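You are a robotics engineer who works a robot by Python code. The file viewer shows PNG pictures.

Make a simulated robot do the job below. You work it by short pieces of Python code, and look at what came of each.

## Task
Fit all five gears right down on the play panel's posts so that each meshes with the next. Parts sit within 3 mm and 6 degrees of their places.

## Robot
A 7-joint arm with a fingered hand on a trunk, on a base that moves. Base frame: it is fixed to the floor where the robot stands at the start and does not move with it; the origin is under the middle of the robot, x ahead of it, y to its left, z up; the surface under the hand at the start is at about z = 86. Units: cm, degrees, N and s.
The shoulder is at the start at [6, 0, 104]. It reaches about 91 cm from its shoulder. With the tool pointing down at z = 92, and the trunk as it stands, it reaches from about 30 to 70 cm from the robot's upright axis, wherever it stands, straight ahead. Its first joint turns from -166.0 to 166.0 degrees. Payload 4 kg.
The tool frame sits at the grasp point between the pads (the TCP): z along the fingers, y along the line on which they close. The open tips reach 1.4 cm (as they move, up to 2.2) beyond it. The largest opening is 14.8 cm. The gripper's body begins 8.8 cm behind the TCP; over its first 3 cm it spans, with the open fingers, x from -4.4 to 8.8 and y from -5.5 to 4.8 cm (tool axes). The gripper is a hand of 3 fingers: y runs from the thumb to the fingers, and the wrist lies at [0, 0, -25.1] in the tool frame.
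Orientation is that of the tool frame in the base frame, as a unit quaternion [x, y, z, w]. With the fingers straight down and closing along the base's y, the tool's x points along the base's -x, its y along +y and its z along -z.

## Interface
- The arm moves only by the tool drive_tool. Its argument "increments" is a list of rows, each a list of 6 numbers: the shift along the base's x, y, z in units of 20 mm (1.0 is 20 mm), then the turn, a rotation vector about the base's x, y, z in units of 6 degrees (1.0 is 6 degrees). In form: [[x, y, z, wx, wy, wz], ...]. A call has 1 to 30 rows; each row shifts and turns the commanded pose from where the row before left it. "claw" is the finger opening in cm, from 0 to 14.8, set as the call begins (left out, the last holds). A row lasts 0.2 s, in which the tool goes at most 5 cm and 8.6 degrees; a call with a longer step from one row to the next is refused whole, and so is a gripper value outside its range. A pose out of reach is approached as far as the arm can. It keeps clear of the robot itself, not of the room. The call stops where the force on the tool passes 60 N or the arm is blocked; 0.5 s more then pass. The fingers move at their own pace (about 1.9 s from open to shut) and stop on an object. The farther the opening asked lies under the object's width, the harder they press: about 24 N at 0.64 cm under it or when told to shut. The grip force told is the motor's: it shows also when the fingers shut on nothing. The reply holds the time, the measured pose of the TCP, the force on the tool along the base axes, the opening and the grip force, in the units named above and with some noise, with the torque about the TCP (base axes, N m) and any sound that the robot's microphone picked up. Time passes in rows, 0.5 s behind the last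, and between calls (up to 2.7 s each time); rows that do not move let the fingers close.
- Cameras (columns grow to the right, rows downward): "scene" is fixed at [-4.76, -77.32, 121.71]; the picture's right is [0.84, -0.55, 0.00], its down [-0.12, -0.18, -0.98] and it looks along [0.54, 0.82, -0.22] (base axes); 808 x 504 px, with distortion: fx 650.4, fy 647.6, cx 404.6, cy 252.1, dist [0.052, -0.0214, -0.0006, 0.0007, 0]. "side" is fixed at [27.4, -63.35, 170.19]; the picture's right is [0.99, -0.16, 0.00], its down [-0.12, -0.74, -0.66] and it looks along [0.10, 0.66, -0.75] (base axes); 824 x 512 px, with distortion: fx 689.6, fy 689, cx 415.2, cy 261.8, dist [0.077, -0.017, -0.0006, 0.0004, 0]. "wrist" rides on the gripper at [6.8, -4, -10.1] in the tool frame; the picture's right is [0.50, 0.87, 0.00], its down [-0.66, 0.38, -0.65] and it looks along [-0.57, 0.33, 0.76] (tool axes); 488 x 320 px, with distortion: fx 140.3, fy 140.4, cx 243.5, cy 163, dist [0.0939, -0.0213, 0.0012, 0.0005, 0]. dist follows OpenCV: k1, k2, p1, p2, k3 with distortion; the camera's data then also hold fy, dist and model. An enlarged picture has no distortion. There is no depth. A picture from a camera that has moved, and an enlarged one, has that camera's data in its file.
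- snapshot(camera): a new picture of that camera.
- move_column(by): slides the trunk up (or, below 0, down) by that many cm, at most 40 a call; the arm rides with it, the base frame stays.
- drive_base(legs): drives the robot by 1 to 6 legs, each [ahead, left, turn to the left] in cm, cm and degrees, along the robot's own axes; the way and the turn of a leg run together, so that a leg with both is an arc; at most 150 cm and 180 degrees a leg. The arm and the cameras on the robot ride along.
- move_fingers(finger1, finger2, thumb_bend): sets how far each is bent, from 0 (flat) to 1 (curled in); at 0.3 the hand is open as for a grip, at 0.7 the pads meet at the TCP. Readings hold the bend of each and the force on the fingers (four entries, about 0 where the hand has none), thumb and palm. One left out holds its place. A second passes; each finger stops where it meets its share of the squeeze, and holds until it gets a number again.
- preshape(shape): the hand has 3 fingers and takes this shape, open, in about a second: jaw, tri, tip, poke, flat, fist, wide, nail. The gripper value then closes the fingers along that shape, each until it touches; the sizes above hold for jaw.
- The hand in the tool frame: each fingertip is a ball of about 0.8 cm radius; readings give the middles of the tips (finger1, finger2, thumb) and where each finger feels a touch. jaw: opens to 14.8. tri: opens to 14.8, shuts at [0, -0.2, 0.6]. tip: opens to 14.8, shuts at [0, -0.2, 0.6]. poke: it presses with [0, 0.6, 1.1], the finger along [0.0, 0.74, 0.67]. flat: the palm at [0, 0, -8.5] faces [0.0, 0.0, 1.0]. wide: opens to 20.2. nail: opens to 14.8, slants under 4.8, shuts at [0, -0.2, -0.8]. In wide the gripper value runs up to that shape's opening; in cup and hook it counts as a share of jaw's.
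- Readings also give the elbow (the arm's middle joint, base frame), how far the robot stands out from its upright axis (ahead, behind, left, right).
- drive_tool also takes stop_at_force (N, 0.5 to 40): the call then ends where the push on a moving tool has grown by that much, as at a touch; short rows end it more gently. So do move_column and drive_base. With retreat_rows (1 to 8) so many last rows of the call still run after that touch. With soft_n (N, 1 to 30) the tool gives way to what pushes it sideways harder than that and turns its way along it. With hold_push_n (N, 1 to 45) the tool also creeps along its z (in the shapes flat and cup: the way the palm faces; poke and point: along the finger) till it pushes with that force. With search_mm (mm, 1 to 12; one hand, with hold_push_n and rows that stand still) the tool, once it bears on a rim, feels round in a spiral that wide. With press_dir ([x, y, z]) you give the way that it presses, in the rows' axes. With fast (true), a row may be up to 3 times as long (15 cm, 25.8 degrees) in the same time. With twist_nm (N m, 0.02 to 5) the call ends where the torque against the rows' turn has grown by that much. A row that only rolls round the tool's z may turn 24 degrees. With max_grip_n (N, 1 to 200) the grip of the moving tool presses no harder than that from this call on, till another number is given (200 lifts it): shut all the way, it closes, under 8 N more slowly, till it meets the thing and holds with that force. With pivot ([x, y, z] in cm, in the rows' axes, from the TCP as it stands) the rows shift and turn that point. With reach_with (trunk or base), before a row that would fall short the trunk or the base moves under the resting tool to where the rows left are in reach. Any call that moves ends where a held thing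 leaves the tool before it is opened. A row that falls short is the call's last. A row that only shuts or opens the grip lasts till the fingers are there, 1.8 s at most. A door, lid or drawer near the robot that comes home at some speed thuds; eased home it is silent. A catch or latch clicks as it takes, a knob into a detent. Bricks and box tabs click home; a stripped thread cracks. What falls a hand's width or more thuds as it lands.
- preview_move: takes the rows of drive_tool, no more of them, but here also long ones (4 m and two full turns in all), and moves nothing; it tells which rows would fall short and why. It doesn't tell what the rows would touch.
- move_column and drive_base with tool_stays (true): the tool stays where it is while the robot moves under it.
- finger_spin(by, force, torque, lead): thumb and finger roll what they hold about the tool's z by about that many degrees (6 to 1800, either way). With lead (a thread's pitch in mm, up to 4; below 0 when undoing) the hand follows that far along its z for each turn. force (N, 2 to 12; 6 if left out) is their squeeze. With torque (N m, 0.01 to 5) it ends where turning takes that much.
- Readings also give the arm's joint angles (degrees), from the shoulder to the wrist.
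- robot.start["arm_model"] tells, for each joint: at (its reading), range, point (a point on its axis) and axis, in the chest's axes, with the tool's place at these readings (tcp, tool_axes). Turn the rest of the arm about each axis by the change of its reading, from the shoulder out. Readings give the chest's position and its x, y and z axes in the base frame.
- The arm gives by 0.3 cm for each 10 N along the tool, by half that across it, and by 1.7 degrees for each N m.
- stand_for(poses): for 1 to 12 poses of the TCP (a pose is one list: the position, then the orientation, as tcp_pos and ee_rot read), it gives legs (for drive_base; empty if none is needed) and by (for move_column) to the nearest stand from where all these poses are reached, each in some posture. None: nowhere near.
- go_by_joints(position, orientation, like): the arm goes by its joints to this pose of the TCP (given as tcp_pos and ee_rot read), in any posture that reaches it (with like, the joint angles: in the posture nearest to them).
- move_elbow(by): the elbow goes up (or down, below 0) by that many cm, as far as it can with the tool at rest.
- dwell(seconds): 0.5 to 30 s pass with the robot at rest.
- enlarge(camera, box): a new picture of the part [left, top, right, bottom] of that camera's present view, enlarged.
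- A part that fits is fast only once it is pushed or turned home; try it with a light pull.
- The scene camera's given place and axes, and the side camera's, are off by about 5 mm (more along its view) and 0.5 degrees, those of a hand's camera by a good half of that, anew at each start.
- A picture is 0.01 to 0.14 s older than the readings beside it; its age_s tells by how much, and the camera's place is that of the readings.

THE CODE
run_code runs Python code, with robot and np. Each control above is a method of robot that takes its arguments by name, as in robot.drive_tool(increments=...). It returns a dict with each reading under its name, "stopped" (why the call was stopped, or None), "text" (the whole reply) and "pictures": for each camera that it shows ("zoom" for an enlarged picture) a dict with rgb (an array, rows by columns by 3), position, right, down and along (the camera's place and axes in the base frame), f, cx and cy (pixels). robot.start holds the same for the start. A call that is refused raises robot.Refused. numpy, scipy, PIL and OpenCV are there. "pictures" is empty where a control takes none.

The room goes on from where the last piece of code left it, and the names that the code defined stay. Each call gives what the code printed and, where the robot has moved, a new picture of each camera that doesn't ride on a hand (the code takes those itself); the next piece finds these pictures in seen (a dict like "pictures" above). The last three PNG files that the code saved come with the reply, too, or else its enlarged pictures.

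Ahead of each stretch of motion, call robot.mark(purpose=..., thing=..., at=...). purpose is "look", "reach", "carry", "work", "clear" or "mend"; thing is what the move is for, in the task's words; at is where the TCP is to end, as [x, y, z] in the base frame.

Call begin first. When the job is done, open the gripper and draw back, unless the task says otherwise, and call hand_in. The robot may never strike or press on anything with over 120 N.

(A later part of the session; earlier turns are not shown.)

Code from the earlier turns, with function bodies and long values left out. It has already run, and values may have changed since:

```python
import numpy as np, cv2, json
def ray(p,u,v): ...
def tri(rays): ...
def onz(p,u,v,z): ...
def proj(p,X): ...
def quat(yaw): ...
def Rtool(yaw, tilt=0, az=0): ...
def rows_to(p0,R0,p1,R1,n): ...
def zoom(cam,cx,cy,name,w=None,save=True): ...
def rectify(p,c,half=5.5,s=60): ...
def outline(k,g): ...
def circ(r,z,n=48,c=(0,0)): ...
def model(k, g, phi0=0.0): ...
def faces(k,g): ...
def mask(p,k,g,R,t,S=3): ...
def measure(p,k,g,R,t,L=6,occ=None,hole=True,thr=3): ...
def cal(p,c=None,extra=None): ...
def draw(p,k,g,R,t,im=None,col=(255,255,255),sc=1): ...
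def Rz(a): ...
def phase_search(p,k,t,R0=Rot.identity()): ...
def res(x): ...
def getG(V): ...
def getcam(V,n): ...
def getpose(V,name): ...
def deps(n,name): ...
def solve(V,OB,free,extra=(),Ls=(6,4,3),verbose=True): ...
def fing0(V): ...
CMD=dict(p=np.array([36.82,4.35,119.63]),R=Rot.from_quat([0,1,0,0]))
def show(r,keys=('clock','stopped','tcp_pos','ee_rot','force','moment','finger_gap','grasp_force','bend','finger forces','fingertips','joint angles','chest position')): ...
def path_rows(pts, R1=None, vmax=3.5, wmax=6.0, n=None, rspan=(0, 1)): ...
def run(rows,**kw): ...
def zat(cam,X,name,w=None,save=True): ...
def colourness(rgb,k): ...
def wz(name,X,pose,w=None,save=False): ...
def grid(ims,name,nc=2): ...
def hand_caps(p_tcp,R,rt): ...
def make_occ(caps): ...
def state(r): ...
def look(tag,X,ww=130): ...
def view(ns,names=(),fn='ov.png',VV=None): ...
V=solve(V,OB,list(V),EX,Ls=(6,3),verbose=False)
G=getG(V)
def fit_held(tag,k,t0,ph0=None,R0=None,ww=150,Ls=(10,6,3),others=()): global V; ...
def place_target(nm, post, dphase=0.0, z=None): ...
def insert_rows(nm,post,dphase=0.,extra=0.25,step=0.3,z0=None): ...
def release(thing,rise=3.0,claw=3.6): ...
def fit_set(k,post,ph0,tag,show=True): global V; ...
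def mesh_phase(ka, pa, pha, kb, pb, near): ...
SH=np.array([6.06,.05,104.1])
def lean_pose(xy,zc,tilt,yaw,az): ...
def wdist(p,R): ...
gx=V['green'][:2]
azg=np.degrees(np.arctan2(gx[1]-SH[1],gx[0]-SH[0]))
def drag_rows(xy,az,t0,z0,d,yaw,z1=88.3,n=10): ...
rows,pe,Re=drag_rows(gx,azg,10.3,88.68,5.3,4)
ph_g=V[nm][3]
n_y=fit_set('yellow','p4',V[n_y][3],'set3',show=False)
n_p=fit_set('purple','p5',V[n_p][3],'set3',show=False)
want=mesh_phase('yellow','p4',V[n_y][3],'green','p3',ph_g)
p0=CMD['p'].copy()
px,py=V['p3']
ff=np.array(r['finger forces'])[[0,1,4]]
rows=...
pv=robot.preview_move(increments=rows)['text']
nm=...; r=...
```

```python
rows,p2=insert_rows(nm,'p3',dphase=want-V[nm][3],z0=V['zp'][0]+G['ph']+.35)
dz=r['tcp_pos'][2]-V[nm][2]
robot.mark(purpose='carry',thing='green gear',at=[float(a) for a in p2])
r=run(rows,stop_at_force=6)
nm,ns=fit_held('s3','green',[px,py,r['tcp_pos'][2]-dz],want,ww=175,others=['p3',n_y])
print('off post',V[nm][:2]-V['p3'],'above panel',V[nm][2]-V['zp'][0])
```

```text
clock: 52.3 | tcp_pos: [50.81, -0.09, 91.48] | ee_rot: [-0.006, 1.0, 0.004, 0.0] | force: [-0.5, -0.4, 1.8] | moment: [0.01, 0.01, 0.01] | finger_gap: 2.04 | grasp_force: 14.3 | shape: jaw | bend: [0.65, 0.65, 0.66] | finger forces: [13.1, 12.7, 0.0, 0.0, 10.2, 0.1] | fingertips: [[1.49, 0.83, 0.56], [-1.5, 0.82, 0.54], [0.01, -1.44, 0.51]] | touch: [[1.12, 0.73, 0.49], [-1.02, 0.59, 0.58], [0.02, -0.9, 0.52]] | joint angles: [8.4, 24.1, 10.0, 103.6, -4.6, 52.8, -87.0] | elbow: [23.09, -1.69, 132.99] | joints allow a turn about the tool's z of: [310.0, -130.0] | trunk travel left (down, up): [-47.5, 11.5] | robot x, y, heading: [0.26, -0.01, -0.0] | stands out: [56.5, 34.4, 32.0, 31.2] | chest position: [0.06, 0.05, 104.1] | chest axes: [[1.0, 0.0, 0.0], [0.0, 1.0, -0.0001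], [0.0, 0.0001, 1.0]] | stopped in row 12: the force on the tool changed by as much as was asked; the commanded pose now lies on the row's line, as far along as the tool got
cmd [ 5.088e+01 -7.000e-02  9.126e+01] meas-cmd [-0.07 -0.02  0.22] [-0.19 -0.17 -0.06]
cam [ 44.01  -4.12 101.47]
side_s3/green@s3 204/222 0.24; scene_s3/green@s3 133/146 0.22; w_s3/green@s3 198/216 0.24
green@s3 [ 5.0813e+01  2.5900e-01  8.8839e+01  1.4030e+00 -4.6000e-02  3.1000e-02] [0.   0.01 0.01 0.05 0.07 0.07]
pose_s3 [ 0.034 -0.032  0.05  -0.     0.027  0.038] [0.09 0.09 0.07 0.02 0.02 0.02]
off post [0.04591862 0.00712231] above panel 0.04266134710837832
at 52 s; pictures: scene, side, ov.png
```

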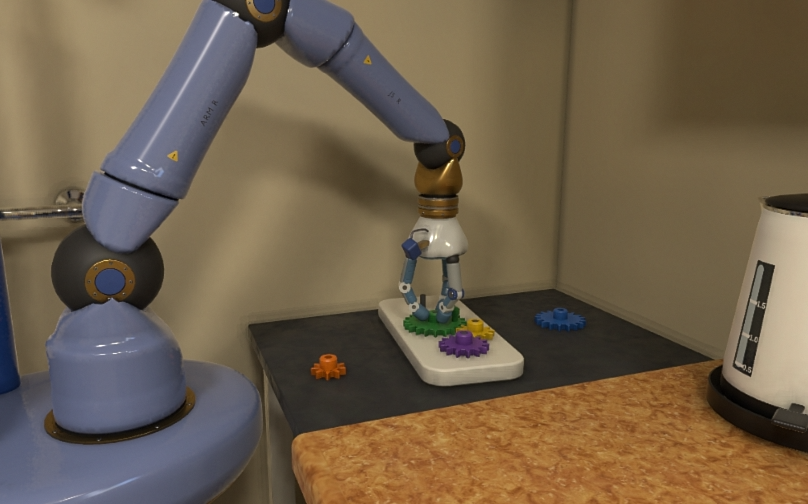

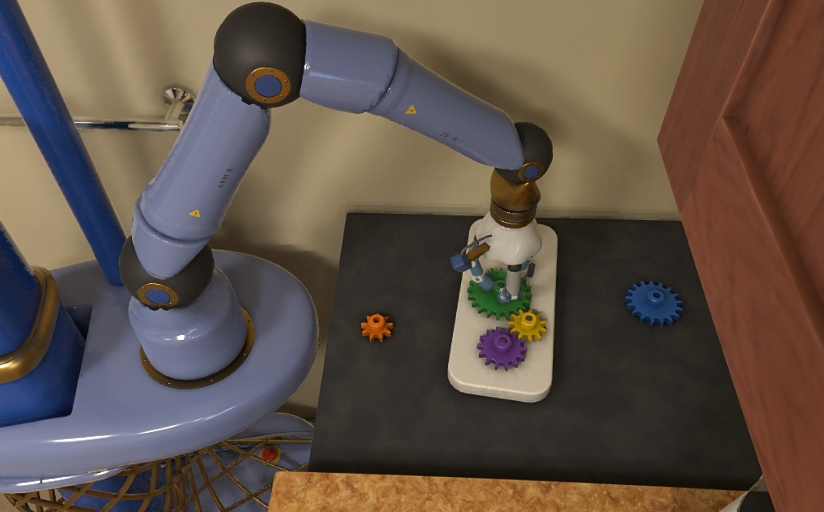

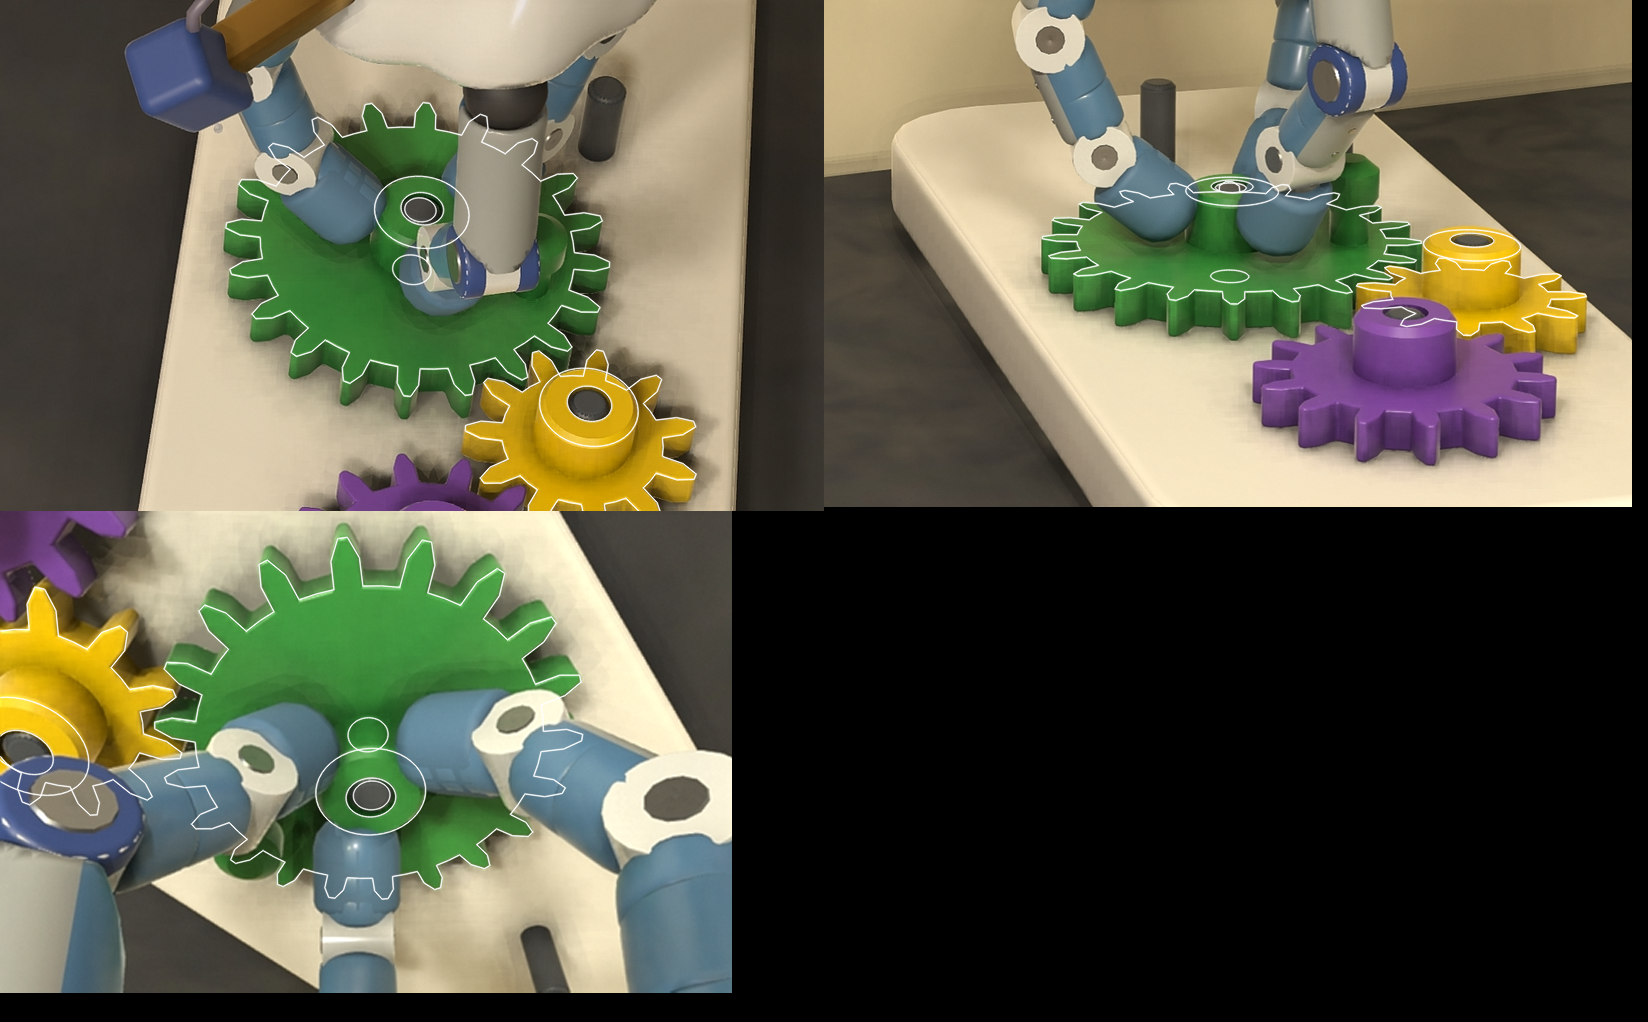

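```python
n_g=nm;CMD['p'][2]=91.43
r=release('green gear',rise=3.2,claw=3.6)
tx,ty=V['orange'][:2];p0=CMD['p'].copy()
rows=path_rows([[p0[0]-3,p0[1],96],[tx,ty,97.5],[tx,ty,91.6]],R1=Rtool(0),vmax=3)
print(robot.preview_move(increments=rows+[[0,0,-1.4,0,0,0]])['text'])
robot.mark(purpose='reach',thing='orange gear',at=[float(tx),float(ty),88.8])
r=run(rows)
ns=look('h4',[tx,ty,87.5]);view(ns,['orange'])
```

```text
clock: 54.7 | tcp_pos: [50.79, -0.07, 94.7] | ee_rot: [-0.006, 1.0, 0.004, 0.0] | force: [-0.6, -0.6, -0.2] | moment: [0.01, -0.01, -0.01] | finger_gap: 3.63 | grasp_force: 0.1 | shape: jaw | bend: [0.6, 0.6, 0.6] | finger forces: [0.0, 0.1, 0.0, 0.0, 0.1, 0.0] | fingertips: [[2.21, 1.34, 0.54], [-2.29, 1.32, 0.61], [-0.04, -2.59, 0.58]] | joint angles: [8.7, 21.5, 10.4, 101.3, -4.0, 57.7, -87.5] | elbow: [21.82, -1.55, 133.8] | joints allow a turn about the tool's z of: [310.0, -130.0] | trunk travel left (down, up): [-47.5, 11.5] | robot x, y, heading: [0.26, -0.01, -0.0] | stands out: [57.0, 34.4, 32.0, 31.2] | chest position: [0.07, 0.05, 104.1] | chest axes: [[1.0, 0.0, -0.0001], [0.0, 1.0, -0.0001], [0.0001, 0.0001, 1.0]]
cmd [ 5.088e+01 -7.000e-02  9.463e+01] meas-cmd [-0.09  0.    0.07] [-0.19 -0.17 -0.06]
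every row is in reach
fingertips at the last pose, as now bent (base frame): [[29.6, 0.1, 88.2], [34.1, 0.1, 88.2], [31.8, -3.8, 88.2]]
clock: 57.3 | tcp_pos: [31.82, -1.33, 91.57] | ee_rot: [-0.001, 1.0, 0.0, -0.001] | force: [-0.7, -0.9, 0.2] | moment: [0.0, 0.02, -0.04] | finger_gap: 3.63 | grasp_force: 0.1 | shape: jaw | bend: [0.6, 0.6, 0.6] | finger forces: [0.0, 0.0, 0.0, 0.0, 0.0, 0.1] | fingertips: [[2.21, 1.34, 0.54], [-2.29, 1.32, 0.61], [-0.04, -2.59, 0.58]] | joint angles: [12.3, -4.3, 9.2, 141.3, 1.1, 42.9, -94.0] | elbow: [7.14, 0.23, 137.95] | joints allow a turn about the tool's z of: [270.0, -80.0] | trunk travel left (down, up): [-47.5, 11.5] | robot x, y, heading: [0.26, -0.01, -0.0] | stands out: [38.0, 34.4, 32.0, 31.2] | chest position: [0.07, 0.04, 104.1] | chest axes: [[1.0, 0.0, -0.0001], [0.0, 1.0, 0.0], [0.0001, 0.0, 1.0]]
cmd [31.9  -1.18 91.6 ] meas-cmd [-0.08 -0.15 -0.03] [0.   0.11 0.11]
cam [ 25.06  -5.13 101.63]
at 57 s; pictures: scene, side, ov.png
```

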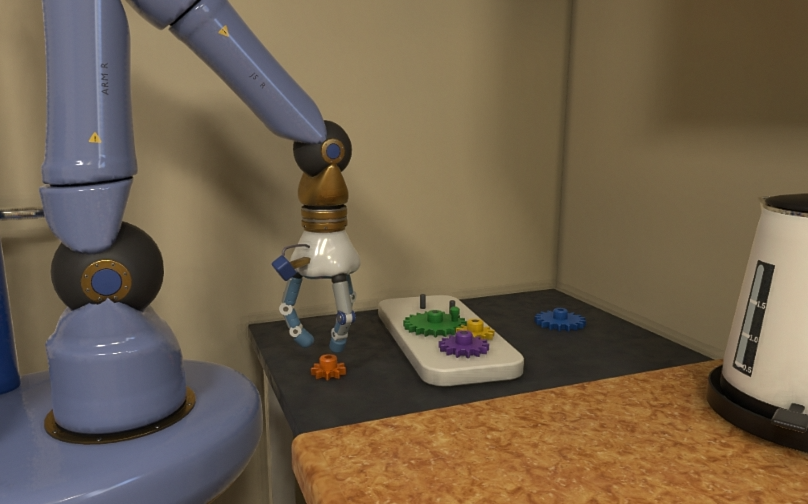

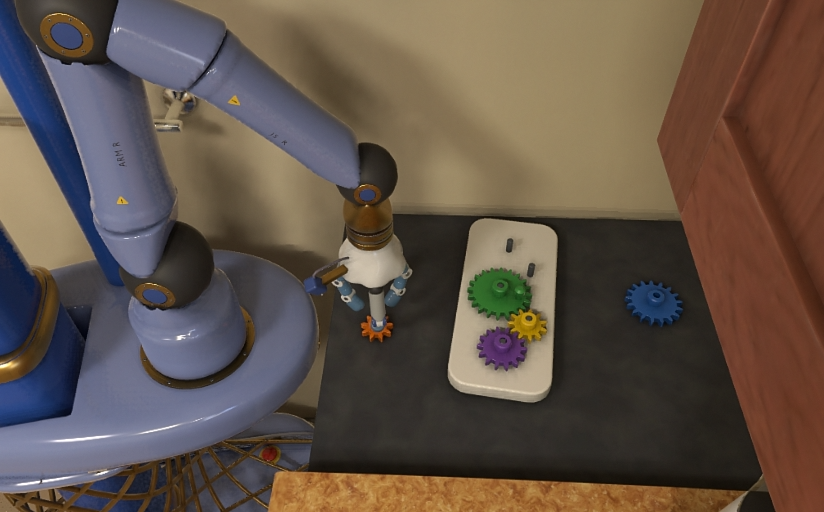

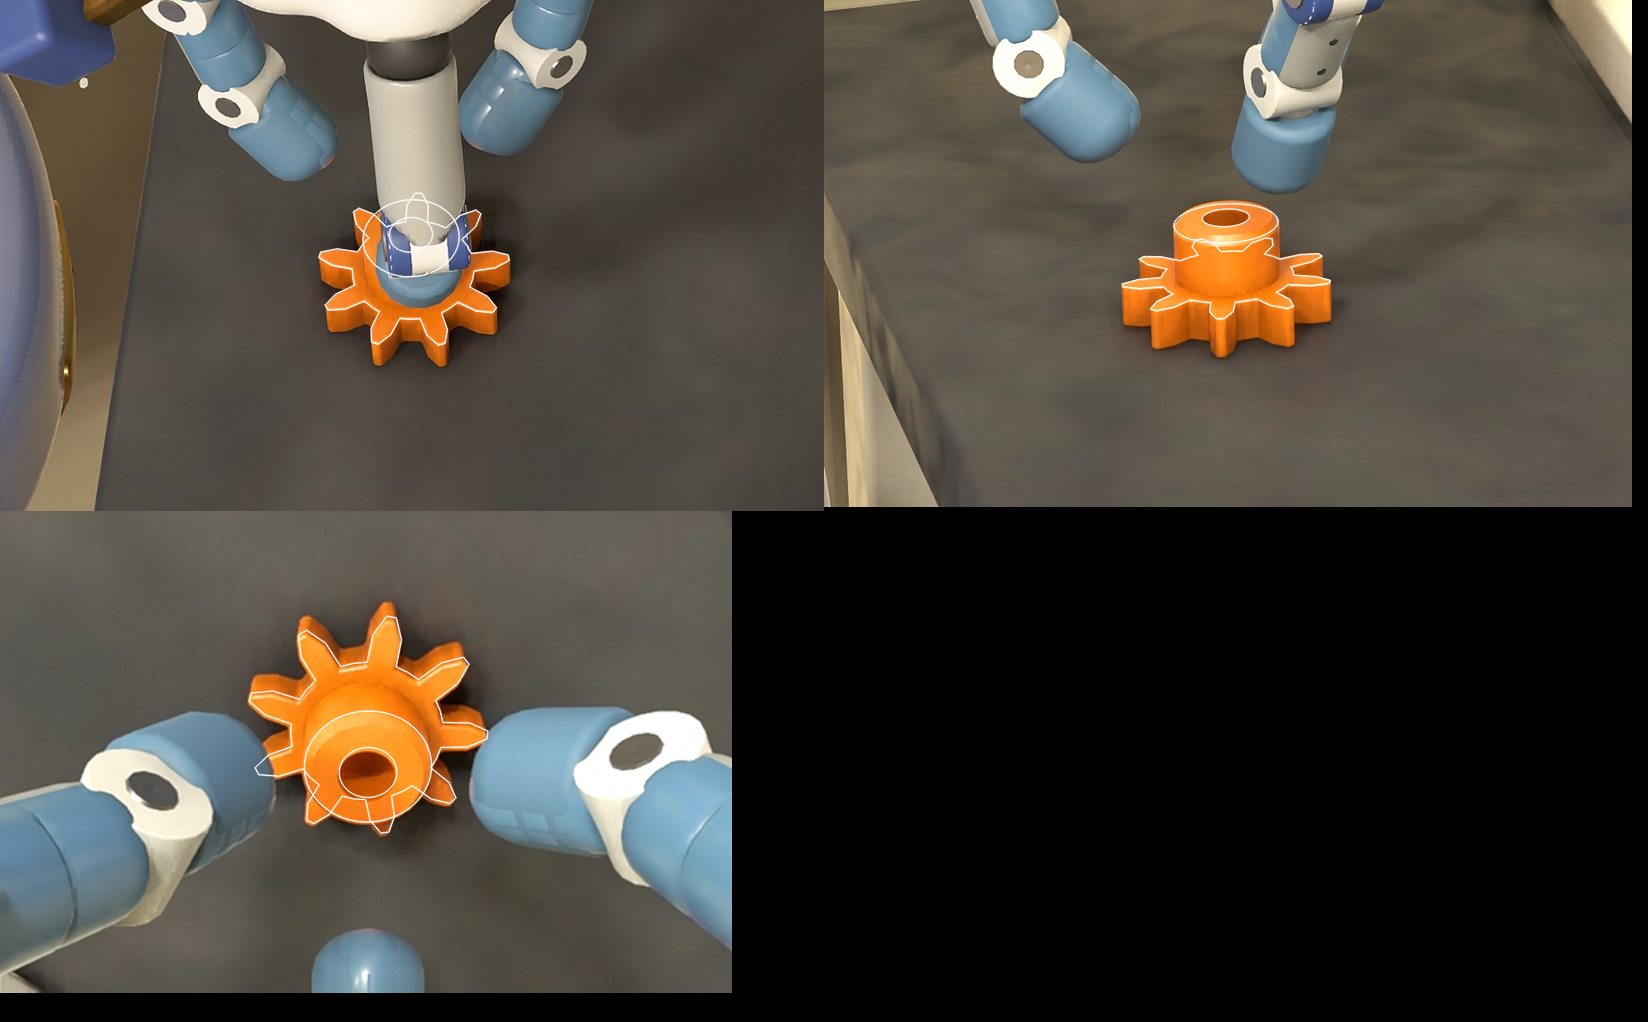

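```python
n_g=fit_set('green','p3',V[n_g][3],'set4',show=False)
want=mesh_phase('green','p3',V[n_g][3],'orange','p2',V['orange'][2]);print('want',want)
robot.mark(purpose='reach',thing='orange gear',at=[float(tx),float(ty),88.8])
r=run(path_rows([[tx,ty,88.82]],n=6),stop_at_force=4)
if not r['stopped']:
    r=run([[0]*6]*4,claw=0,max_grip_n=14)
    ff=np.array(r['finger forces'])[[0,1,4]]
    if ff.min()>5 and 1.7<r['finger_gap']<2.6:
        p0=CMD['p'].copy();px,py=V['p2']
        robot.mark(purpose='carry',thing='orange gear',at=[float(px),float(py),91.5])
        rows=path_rows([[p0[0],p0[1],96],[p0[0],p0[1],98],[px,py,98.5],[px,py,94.5]],R1=Rz(want-V['orange'][2]-1)*CMD['R'],vmax=3)+[[0]*6]*2
        r=run(rows)
        nm,ns=fit_held('c4','orange',[px,py,94.5-2.72],want,ww=130,others=['p2',n_g])
        print('off post',V[nm][:2]-V['p2'],'above top',V[nm][2]-V['zp'][0]-G['ph'],'phase err',V[nm][3]-want)
```

```text
green@set4 off [0.043 0.002 0.043] phase 1.42 tilt [-0.02  0.03]
want 11.849282063738933
clock: 59.1 | tcp_pos: [31.74, -1.2, 88.75] | ee_rot: [-0.001, 1.0, 0.0, -0.002] | force: [-0.2, 0.2, 0.5] | moment: [0.04, 0.0, 0.01] | finger_gap: 3.63 | grasp_force: 0.1 | shape: jaw | bend: [0.6, 0.6, 0.6] | finger forces: [0.0, 0.0, 0.0, 0.1, 0.1, 0.1] | fingertips: [[2.21, 1.34, 0.54], [-2.29, 1.32, 0.61], [-0.04, -2.59, 0.58]] | joint angles: [12.0, 0.0, 9.3, 143.4, 0.1, 36.6, -92.9] | elbow: [9.71, -0.29, 137.63] | joints allow a turn about the tool's z of: [260.0, -80.0] | trunk travel left (down, up): [-47.5, 11.5] | robot x, y, heading: [0.26, -0.01, -0.0] | stands out: [38.0, 34.4, 32.0, 31.2] | chest position: [0.06, 0.05, 104.1] | chest axes: [[1.0, 0.0, 0.0], [0.0, 1.0, -0.0001], [0.0, 0.0001, 1.0]]
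cmd [31.9  -1.18 88.82] meas-cmd [-0.16 -0.02 -0.07] [0.   0.23 0.11]
clock: 61.0 | tcp_pos: [31.75, -1.2, 88.76] | ee_rot: [-0.001, 1.0, 0.0, -0.001] | force: [0.0, 0.0, -0.9] | mean force: [0.12, -0.22, 0.02] | moment: [0.01, -0.01, 0.0] | finger_gap: 1.86 | grasp_force: 9.9 | shape: jaw | bend: [0.66, 0.65, 0.65] | finger forces: [9.8, 10.3, 0.0, 0.0, 10.0, 0.1] | fingertips: [[1.37, 0.8, 0.65], [-1.51, 0.87, 0.62], [0.04, -1.81, 0.59]] | touch: [[0.98, 0.5, 0.64], [-1.08, 0.66, 0.53], [-0.19, -1.28, 0.6]] | joint angles: [12.0, 0.0, 9.3, 143.4, 0.1, 36.6, -92.9] | elbow: [9.71, -0.29, 137.63] | joints allow a turn about the tool's z of: [260.0, -80.0] | trunk travel left (down, up): [-47.5, 11.5] | robot x, y, heading: [0.26, -0.01, -0.0] | stands out: [37.4, 34.4, 32.0, 31.2] | chest position: [0.06, 0.05, 104.1] | chest axes: [[1.0, 0.0, 0.0], [0.0, 1.0, -0.0001], [0.0, 0.0001, 1.0]]
cmd [31.9  -1.18 88.82] meas-cmd [-0.15 -0.02 -0.06] [0.   0.11 0.11]
clock: 64.6 | tcp_pos: [56.28, 3.51, 94.49] | ee_rot: [-0.096, 0.995, 0.0, 0.0] | force: [-0.2, 0.7, -0.7] | mean force: [0.26, -0.35, -0.3] | moment: [-0.04, 0.0, -0.01] | finger_gap: 1.91 | grasp_force: 13.6 | shape: jaw | bend: [0.66, 0.65, 0.64] | finger forces: [11.0, 13.8, 0.0, 0.0, 13.2, 0.1] | fingertips: [[1.28, 0.85, 0.51], [-1.47, 0.78, 0.63], [0.04, -1.81, 0.59]] | touch: [[0.88, 0.47, 0.5], [-1.19, 0.48, 0.61], [-0.18, -1.24, 0.65]] | joint angles: [4.4, 30.6, 11.9, 87.3, -6.9, 62.7, -91.9] | elbow: [26.44, -1.06, 131.18] | joints allow a turn about the tool's z of: [310.0, -110.0] | trunk travel left (down, up): [-47.5, 11.5] | robot x, y, heading: [0.26, -0.01, -0.0] | stands out: [61.5, 34.4, 32.0, 31.2] | chest position: [0.07, 0.05, 104.1] | chest axes: [[1.0, 0.0, -0.0002], [0.0, 1.0, -0.0001], [0.0002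, 0.0001, 1.0]]
cmd [56.51  3.5  94.5 ] meas-cmd [-0.23  0.01 -0.01] [0.   0.   0.11]
cam [ 50.31  -1.49 104.51]
side_c4/orange@c4 83/86 0.21; scene_c4/orange@c4 76/76 0.21; w_c4/orange@c4 86/87 0.18
orange@c4 [56.492  3.561 91.819 14.123  0.433  1.464] [0.01 0.01 0.01 0.17 0.17 0.15]
pose_c4 [-0.032 -0.059 -0.042  0.077 -0.101  0.063] [0.09 0.09 0.09 0.02 0.02 0.02]
off post [-0.02312186  0.0599285 ] above top 0.6379286219036642 phase err 2.2733382477619646
at 65 s; pictures: scene, side, ov.png
```

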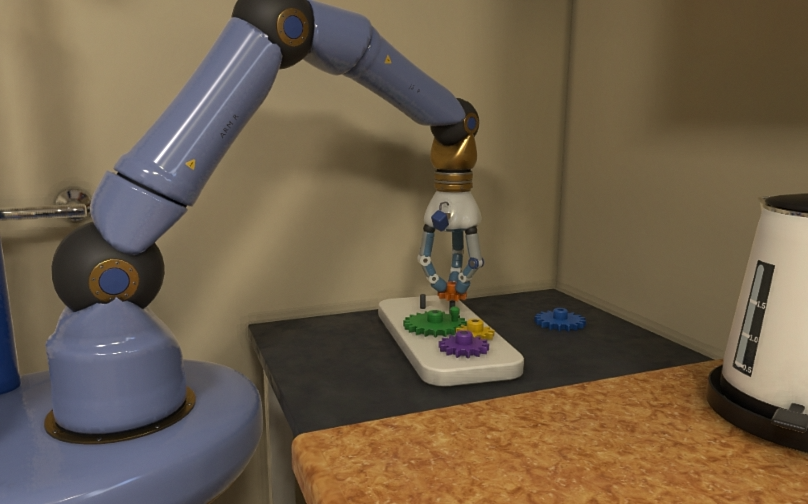

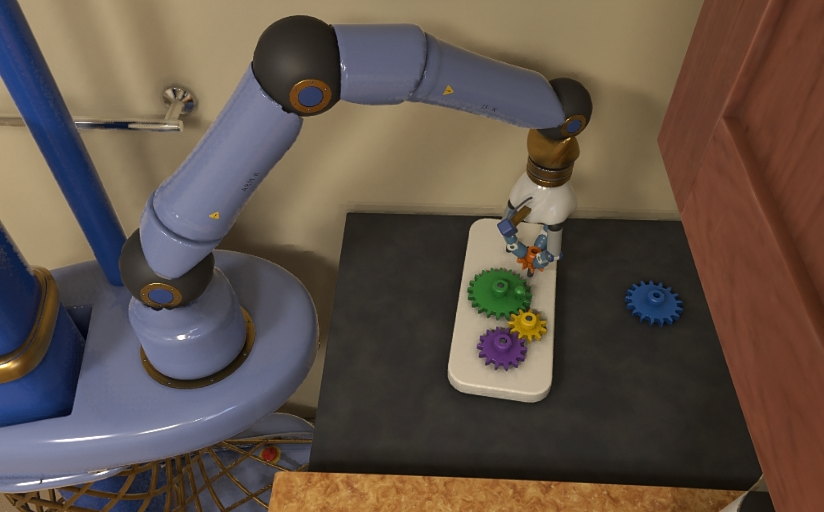

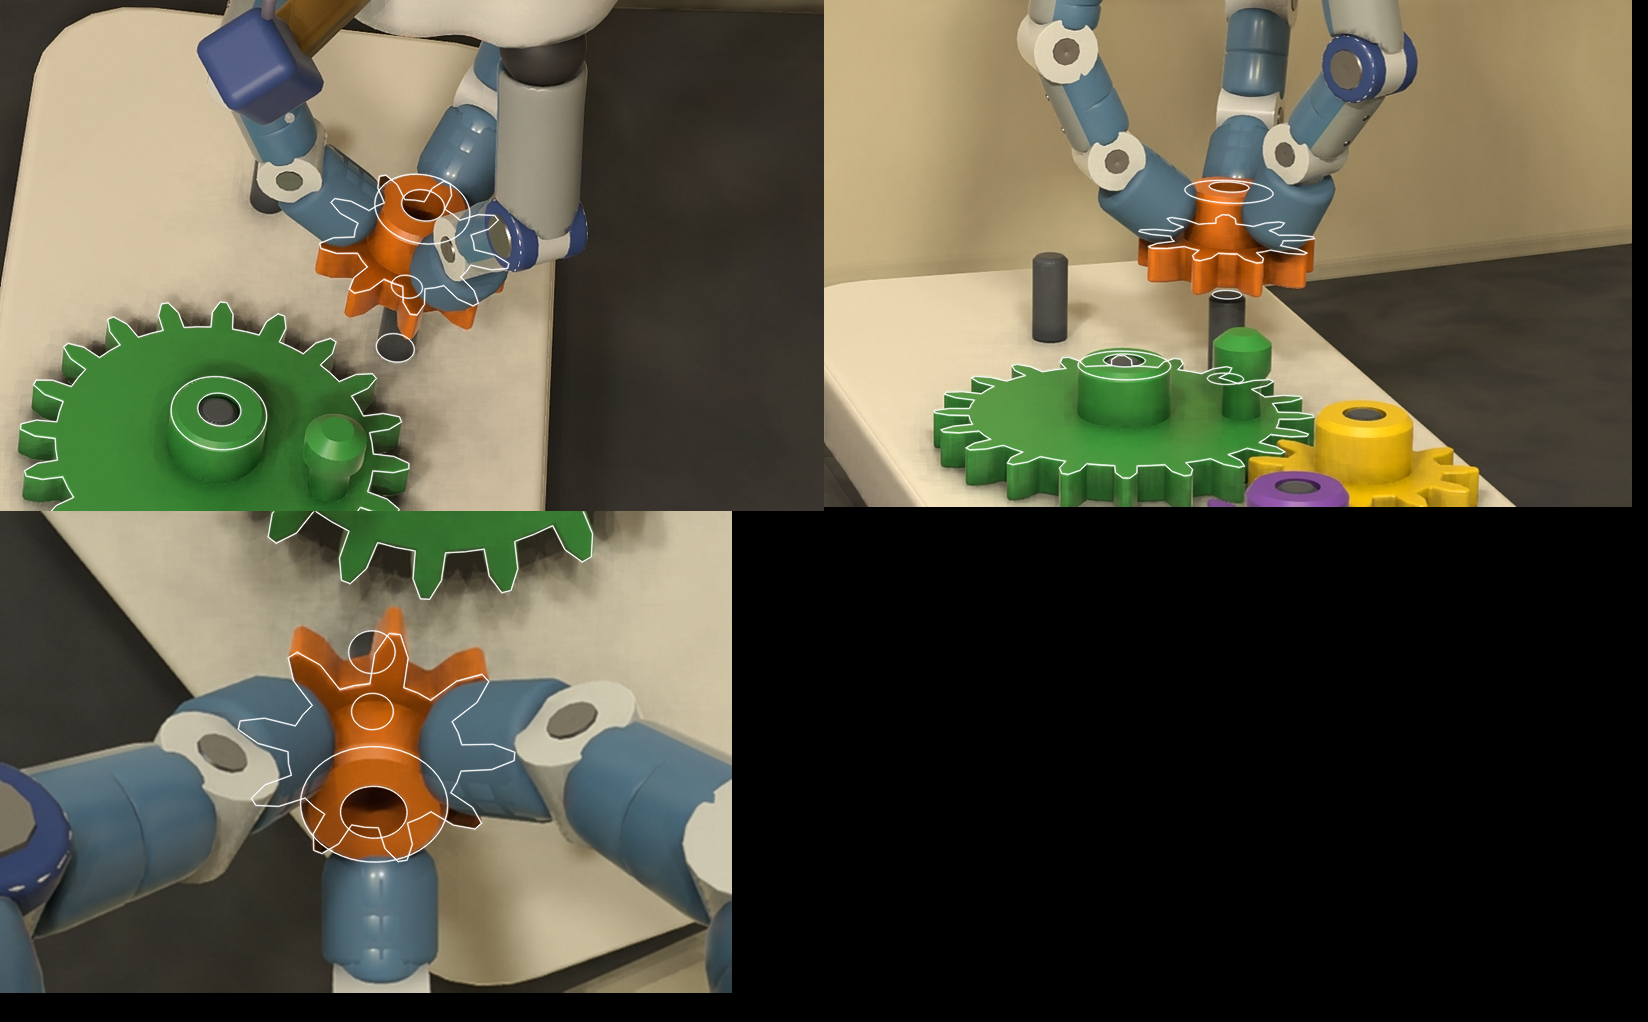

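```python
rows,p2=insert_rows(nm,'p2',dphase=want-V[nm][3],z0=V['zp'][0]+G['ph']+.35,extra=.2)
dz=r['tcp_pos'][2]-V[nm][2]
robot.mark(purpose='carry',thing='orange gear',at=[float(a) for a in p2])
r=run(rows,stop_at_force=6)
nm,ns=fit_held('s4','orange',[px,py,r['tcp_pos'][2]-dz],want,ww=130,others=['p2',n_g])
print('off post',V[nm][:2]-V['p2'],'above panel',V[nm][2]-V['zp'][0])
```

```text
clock: 67.3 | tcp_pos: [56.37, 3.41, 91.48] | ee_rot: [-0.076, 0.997, -0.006, 0.011] | force: [0.3, 0.3, 2.1] | moment: [-0.02, -0.02, 0.02] | finger_gap: 1.94 | grasp_force: 14.6 | shape: jaw | bend: [0.66, 0.65, 0.64] | finger forces: [10.8, 14.6, 0.0, 0.0, 14.4, 0.1] | fingertips: [[1.26, 0.73, 0.46], [-1.53, 0.84, 0.55], [0.04, -1.81, 0.59]] | touch: [[0.86, 0.38, 0.44], [-1.1, 0.48, 0.45], [-0.27, -1.32, 0.57]] | joint angles: [3.7, 31.8, 11.0, 91.1, -7.8, 56.6, -88.9] | elbow: [26.88, -0.59, 130.67] | joints allow a turn about the tool's z of: [310.0, -120.0] | trunk travel left (down, up): [-47.5, 11.5] | robot x, y, heading: [0.26, -0.01, -0.0] | stands out: [61.5, 34.4, 32.0, 31.2] | chest position: [0.05, 0.05, 104.11] | chest axes: [[1.0, 0.0001, 0.0001], [-0.0001, 1.0, -0.0001], [-0.0001, 0.0001, 1.0]]
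cmd [56.47  3.46 91.28] meas-cmd [-0.1  -0.05  0.2 ] [-0.1   0.14  0.08]
cam [ 49.84  -1.42 101.44]
side_s4/orange@s4 72/87 0.24; scene_s4/orange@s4 42/77 0.18; w_s4/orange@s4 83/89 0.32
orange@s4 [ 5.6510e+01  3.4510e+00  8.8834e+01  1.2314e+01 -4.7000e-02  2.1500e-01] [0.01 0.01 0.01 0.19 0.19 0.17]
pose_s4 [ 0.049 -0.034  0.002  0.051  0.037  0.047] [0.09 0.09 0.09 0.02 0.02 0.02]
off post [-0.00509878 -0.0502524 ] above panel 0.03717582199959679
at 67 s; pictures: scene, side, ov.png
```

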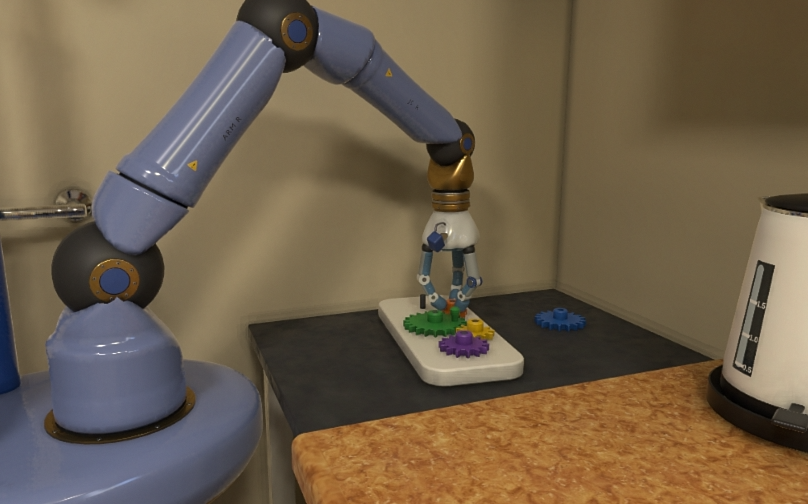

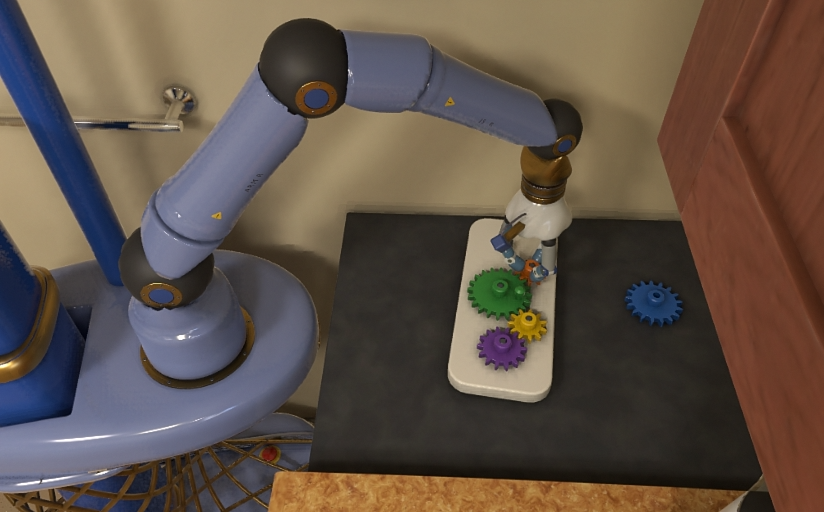

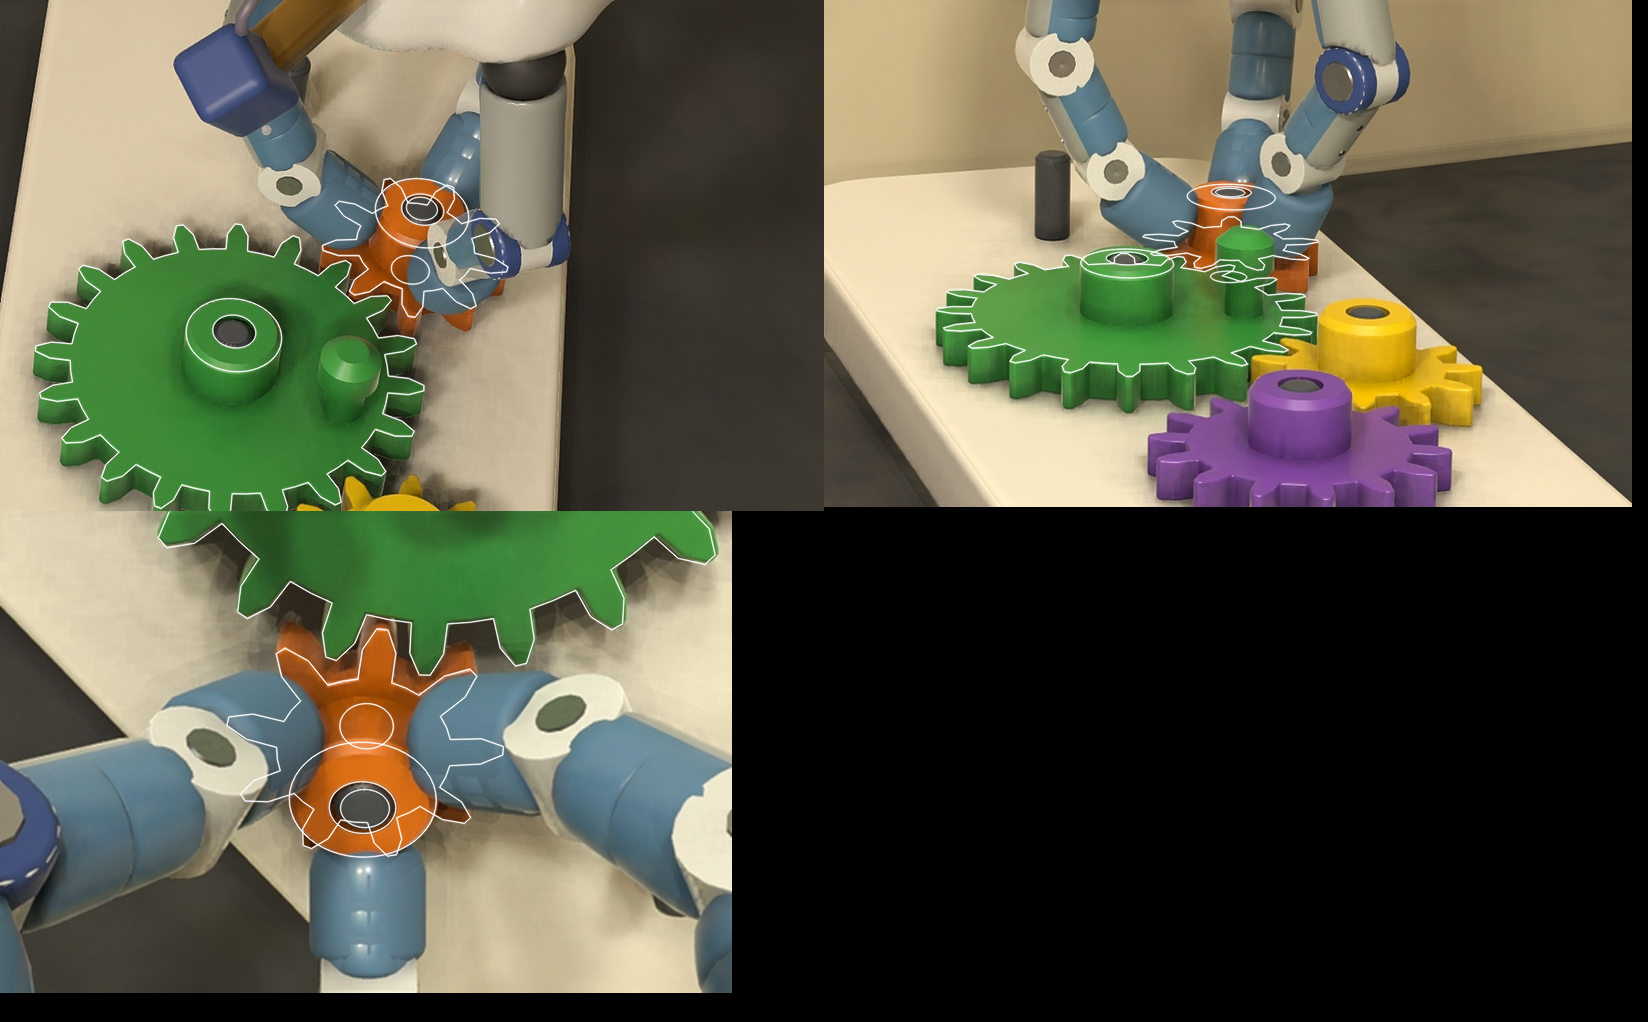

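```python
n_o=nm
r=release('orange gear',rise=3.3,claw=3.5)
bx=V['blue'][:2];azb=np.degrees(np.arctan2(bx[1]-SH[1],bx[0]-SH[0]))
ph,Rh=lean_pose(bx,91.4,9,12,azb);pg,Rg=lean_pose(bx,88.62,6.8,12,azb);p0=CMD['p'].copy()
print(wdist(ph,Rh),wdist(pg,Rg))
rows=path_rows([[p0[0]+3,p0[1]-1,96],[ph[0]-2,ph[1]+.5,95],ph],R1=Rh,vmax=2.6,rspan=(0,.8))
pv=robot.preview_move(increments=rows)['text'];print(pv)
if pv.startswith('every'):
    robot.mark(purpose='reach',thing='blue gear',at=[float(a) for a in pg])
    r=run(rows+[[0]*6])
    ns=look('h5',[*bx,87.5],ww=160);view(ns,['blue'])
```

```text
clock: 69.8 | tcp_pos: [56.45, 3.33, 94.45] | ee_rot: [-0.076, 0.997, -0.006, 0.011] | force: [0.4, 0.2, 0.4] | moment: [-0.01, 0.0, -0.01] | finger_gap: 3.53 | grasp_force: 0.0 | shape: jaw | bend: [0.6, 0.61, 0.61] | finger forces: [0.0, 0.0, 0.0, 0.0, 0.0, 0.1] | fingertips: [[2.21, 1.34, 0.44], [-2.2, 1.28, 0.57], [0.08, -2.53, 0.69]] | joint angles: [4.0, 29.6, 11.5, 88.7, -7.3, 61.1, -89.4] | elbow: [25.81, -0.78, 131.48] | joints allow a turn about the tool's z of: [310.0, -120.0] | trunk travel left (down, up): [-47.5, 11.5] | robot x, y, heading: [0.26, -0.01, -0.0] | stands out: [62.0, 34.4, 32.0, 31.2] | chest position: [0.07, 0.05, 104.1] | chest axes: [[1.0, 0.0, -0.0001], [0.0, 1.0, -0.0001], [0.0001, 0.0001, 1.0]]
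cmd [56.47  3.46 94.58] meas-cmd [-0.02 -0.13 -0.13] [-0.1   0.14  0.08]
65.58214538863358 66.08841628927114
every row is in reach
fingertips at the last pose, as now bent (base frame): [[71.8, -2.3, 91.1], [76.1, -1.4, 91.7], [74.7, -5.6, 91.5]]
clock: 72.7 | tcp_pos: [74.06, -3.2, 92.03] | ee_rot: [-0.102, 0.992, -0.011, 0.077] | force: [-0.8, 0.6, 0.2] | moment: [-0.02, 0.02, 0.02] | finger_gap: 3.53 | grasp_force: 0.0 | shape: jaw | bend: [0.6, 0.61, 0.61] | finger forces: [0.1, 0.1, 0.0, 0.0, 0.0, 0.0] | fingertips: [[2.21, 1.34, 0.44], [-2.2, 1.28, 0.57], [0.08, -2.53, 0.69]] | joint angles: [5.5, 64.1, 10.8, 30.5, -10.2, 77.0, -101.8] | elbow: [37.81, -2.24, 115.39] | joints allow a turn about the tool's z of: [280.0, -70.0] | trunk travel left (down, up): [-47.5, 11.5] | robot x, y, heading: [0.26, -0.01, -0.0] | stands out: [79.1, 34.4, 32.0, 31.2] | chest position: [0.09, 0.04, 104.1] | chest axes: [[1.0, 0.0, -0.0003], [0.0, 1.0, 0.0], [0.0003, 0.0, 1.0]]
cmd [74.26 -3.09 91.96] meas-cmd [-0.2  -0.11  0.07] [ 0.1   0.08 -0.25]
cam [ 66.76  -8.2  101.12]
at 73 s; pictures: scene, side, ov.png
```

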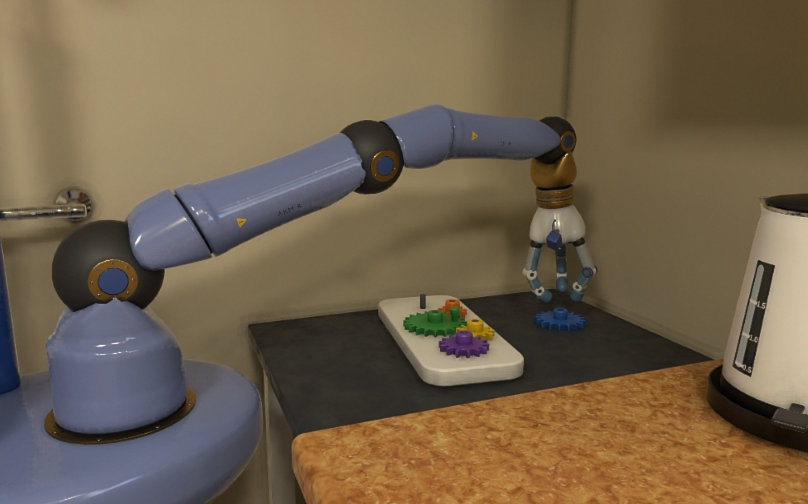

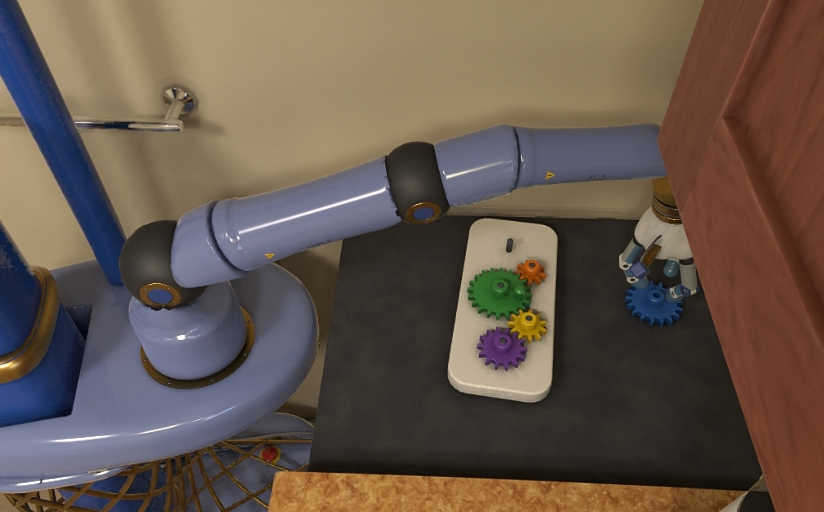

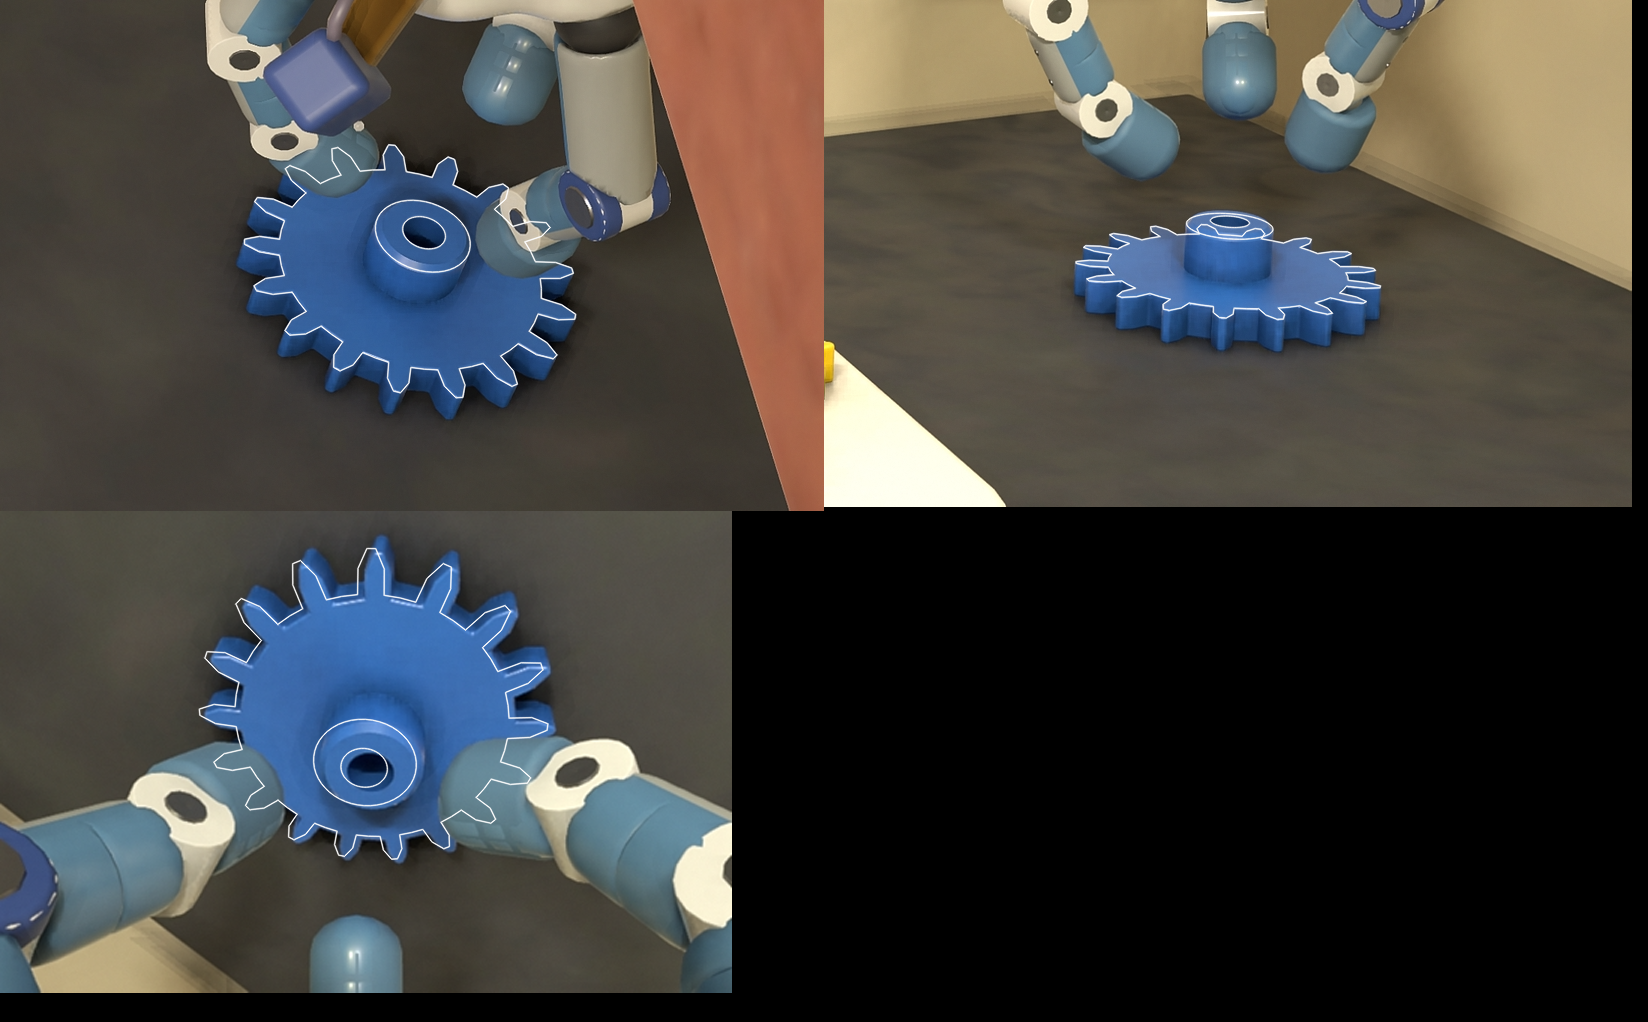

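```python
pg,Rg=lean_pose(bx+[0,.05],88.62,7.0,12,azb)
robot.mark(purpose='reach',thing='blue gear',at=[float(a) for a in pg])
r=run(path_rows([pg],R1=Rg,n=7),stop_at_force=3)
if not r['stopped'] and 'stopped in row' not in r['text']:
    rows,pe,Re=drag_rows(bx+[0,.05],azb,7.0,88.58,3.9,12,z1=88.28,n=8)
    print(pe,wdist(pe,Re))
    robot.mark(purpose='carry',thing='blue gear',at=[float(a) for a in pe])
    r=run([[0]*6]*3+rows,claw=2.25,stop_at_force=8)
    nm,ns=fit_held('d5','blue',[pe[0]-.05,pe[1],V['zt'][0]],V['blue'][2],ww=165)
```

```text
clock: 74.6 | tcp_pos: [74.06, -3.06, 89.3] | ee_rot: [-0.103, 0.993, -0.011, 0.061] | force: [-0.2, 0.3, 0.1] | moment: [-0.03, 0.03, -0.02] | finger_gap: 3.53 | grasp_force: 0.0 | shape: jaw | bend: [0.6, 0.61, 0.61] | finger forces: [0.1, 0.1, 0.0, 0.0, 0.0, 0.0] | fingertips: [[2.21, 1.34, 0.44], [-2.2, 1.28, 0.57], [0.08, -2.53, 0.69]] | joint angles: [4.9, 68.3, 10.6, 26.6, -10.4, 78.4, -102.0] | elbow: [38.49, -2.03, 113.08] | joints allow a turn about the tool's z of: [280.0, -70.0] | trunk travel left (down, up): [-47.5, 11.5] | robot x, y, heading: [0.26, -0.01, -0.0] | stands out: [79.2, 34.4, 32.0, 31.2] | chest position: [0.06, 0.03, 104.1] | chest axes: [[1.0, 0.0, 0.0], [0.0, 1.0, 0.0001], [0.0, -0.0001, 1.0]]
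cmd [74.28 -3.04 89.19] meas-cmd [-0.22 -0.02  0.11] [-0.19 -0.09 -0.17]
[70.45728603 -2.86396014 88.85      ] 65.2113802282083
clock: 78.0 | tcp_pos: [70.23, -3.0, 88.91] | ee_rot: [-0.103, 0.995, -0.001, 0.001] | force: [-0.8, 0.5, 0.7] | moment: [0.0, -0.02, 0.01] | finger_gap: 2.25 | grasp_force: 0.0 | shape: jaw | bend: [0.64, 0.64, 0.64] | finger forces: [0.1, 0.1, 0.0, 0.0, 0.0, 0.0] | fingertips: [[1.73, 0.97, 0.64], [-1.66, 1.05, 0.55], [-0.01, -2.03, 0.48]] | joint angles: [5.9, 64.1, 10.8, 35.4, -9.8, 80.9, -101.5] | elbow: [37.68, -2.63, 115.42] | joints allow a turn about the tool's z of: [290.0, -70.0] | trunk travel left (down, up): [-47.5, 11.5] | robot x, y, heading: [0.26, -0.01, -0.0] | stands out: [75.5, 34.4, 32.0, 31.2] | chest position: [0.07, 0.03, 104.1] | chest axes: [[1.0, 0.0, -0.0001], [0.0, 1.0, 0.0001], [0.0001, -0.0001, 1.0]]
cmd [70.46 -2.86 88.85] meas-cmd [-0.23 -0.14  0.06] [-0.1  -0.13 -0.18]
cam [64.44 -8.2  98.88]
side_d5/blue@d5 155/170 0.21; scene_d5/blue@d5 151/152 0.03; w_d5/blue@d5 182/185 0.02
blue@d5 [ 7.0457e+01 -2.8440e+00  8.6029e+01 -1.0707e+01 -9.0000e-03  5.0000e-03] [0.01 0.01 0.01 0.07 0.1  0.09]
pose_d5 [ 0.004 -0.016  0.012  0.029 -0.001 -0.019] [0.09 0.09 0.07 0.02 0.02 0.02]
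at 78 s; pictures: scene, side, ov.png
```

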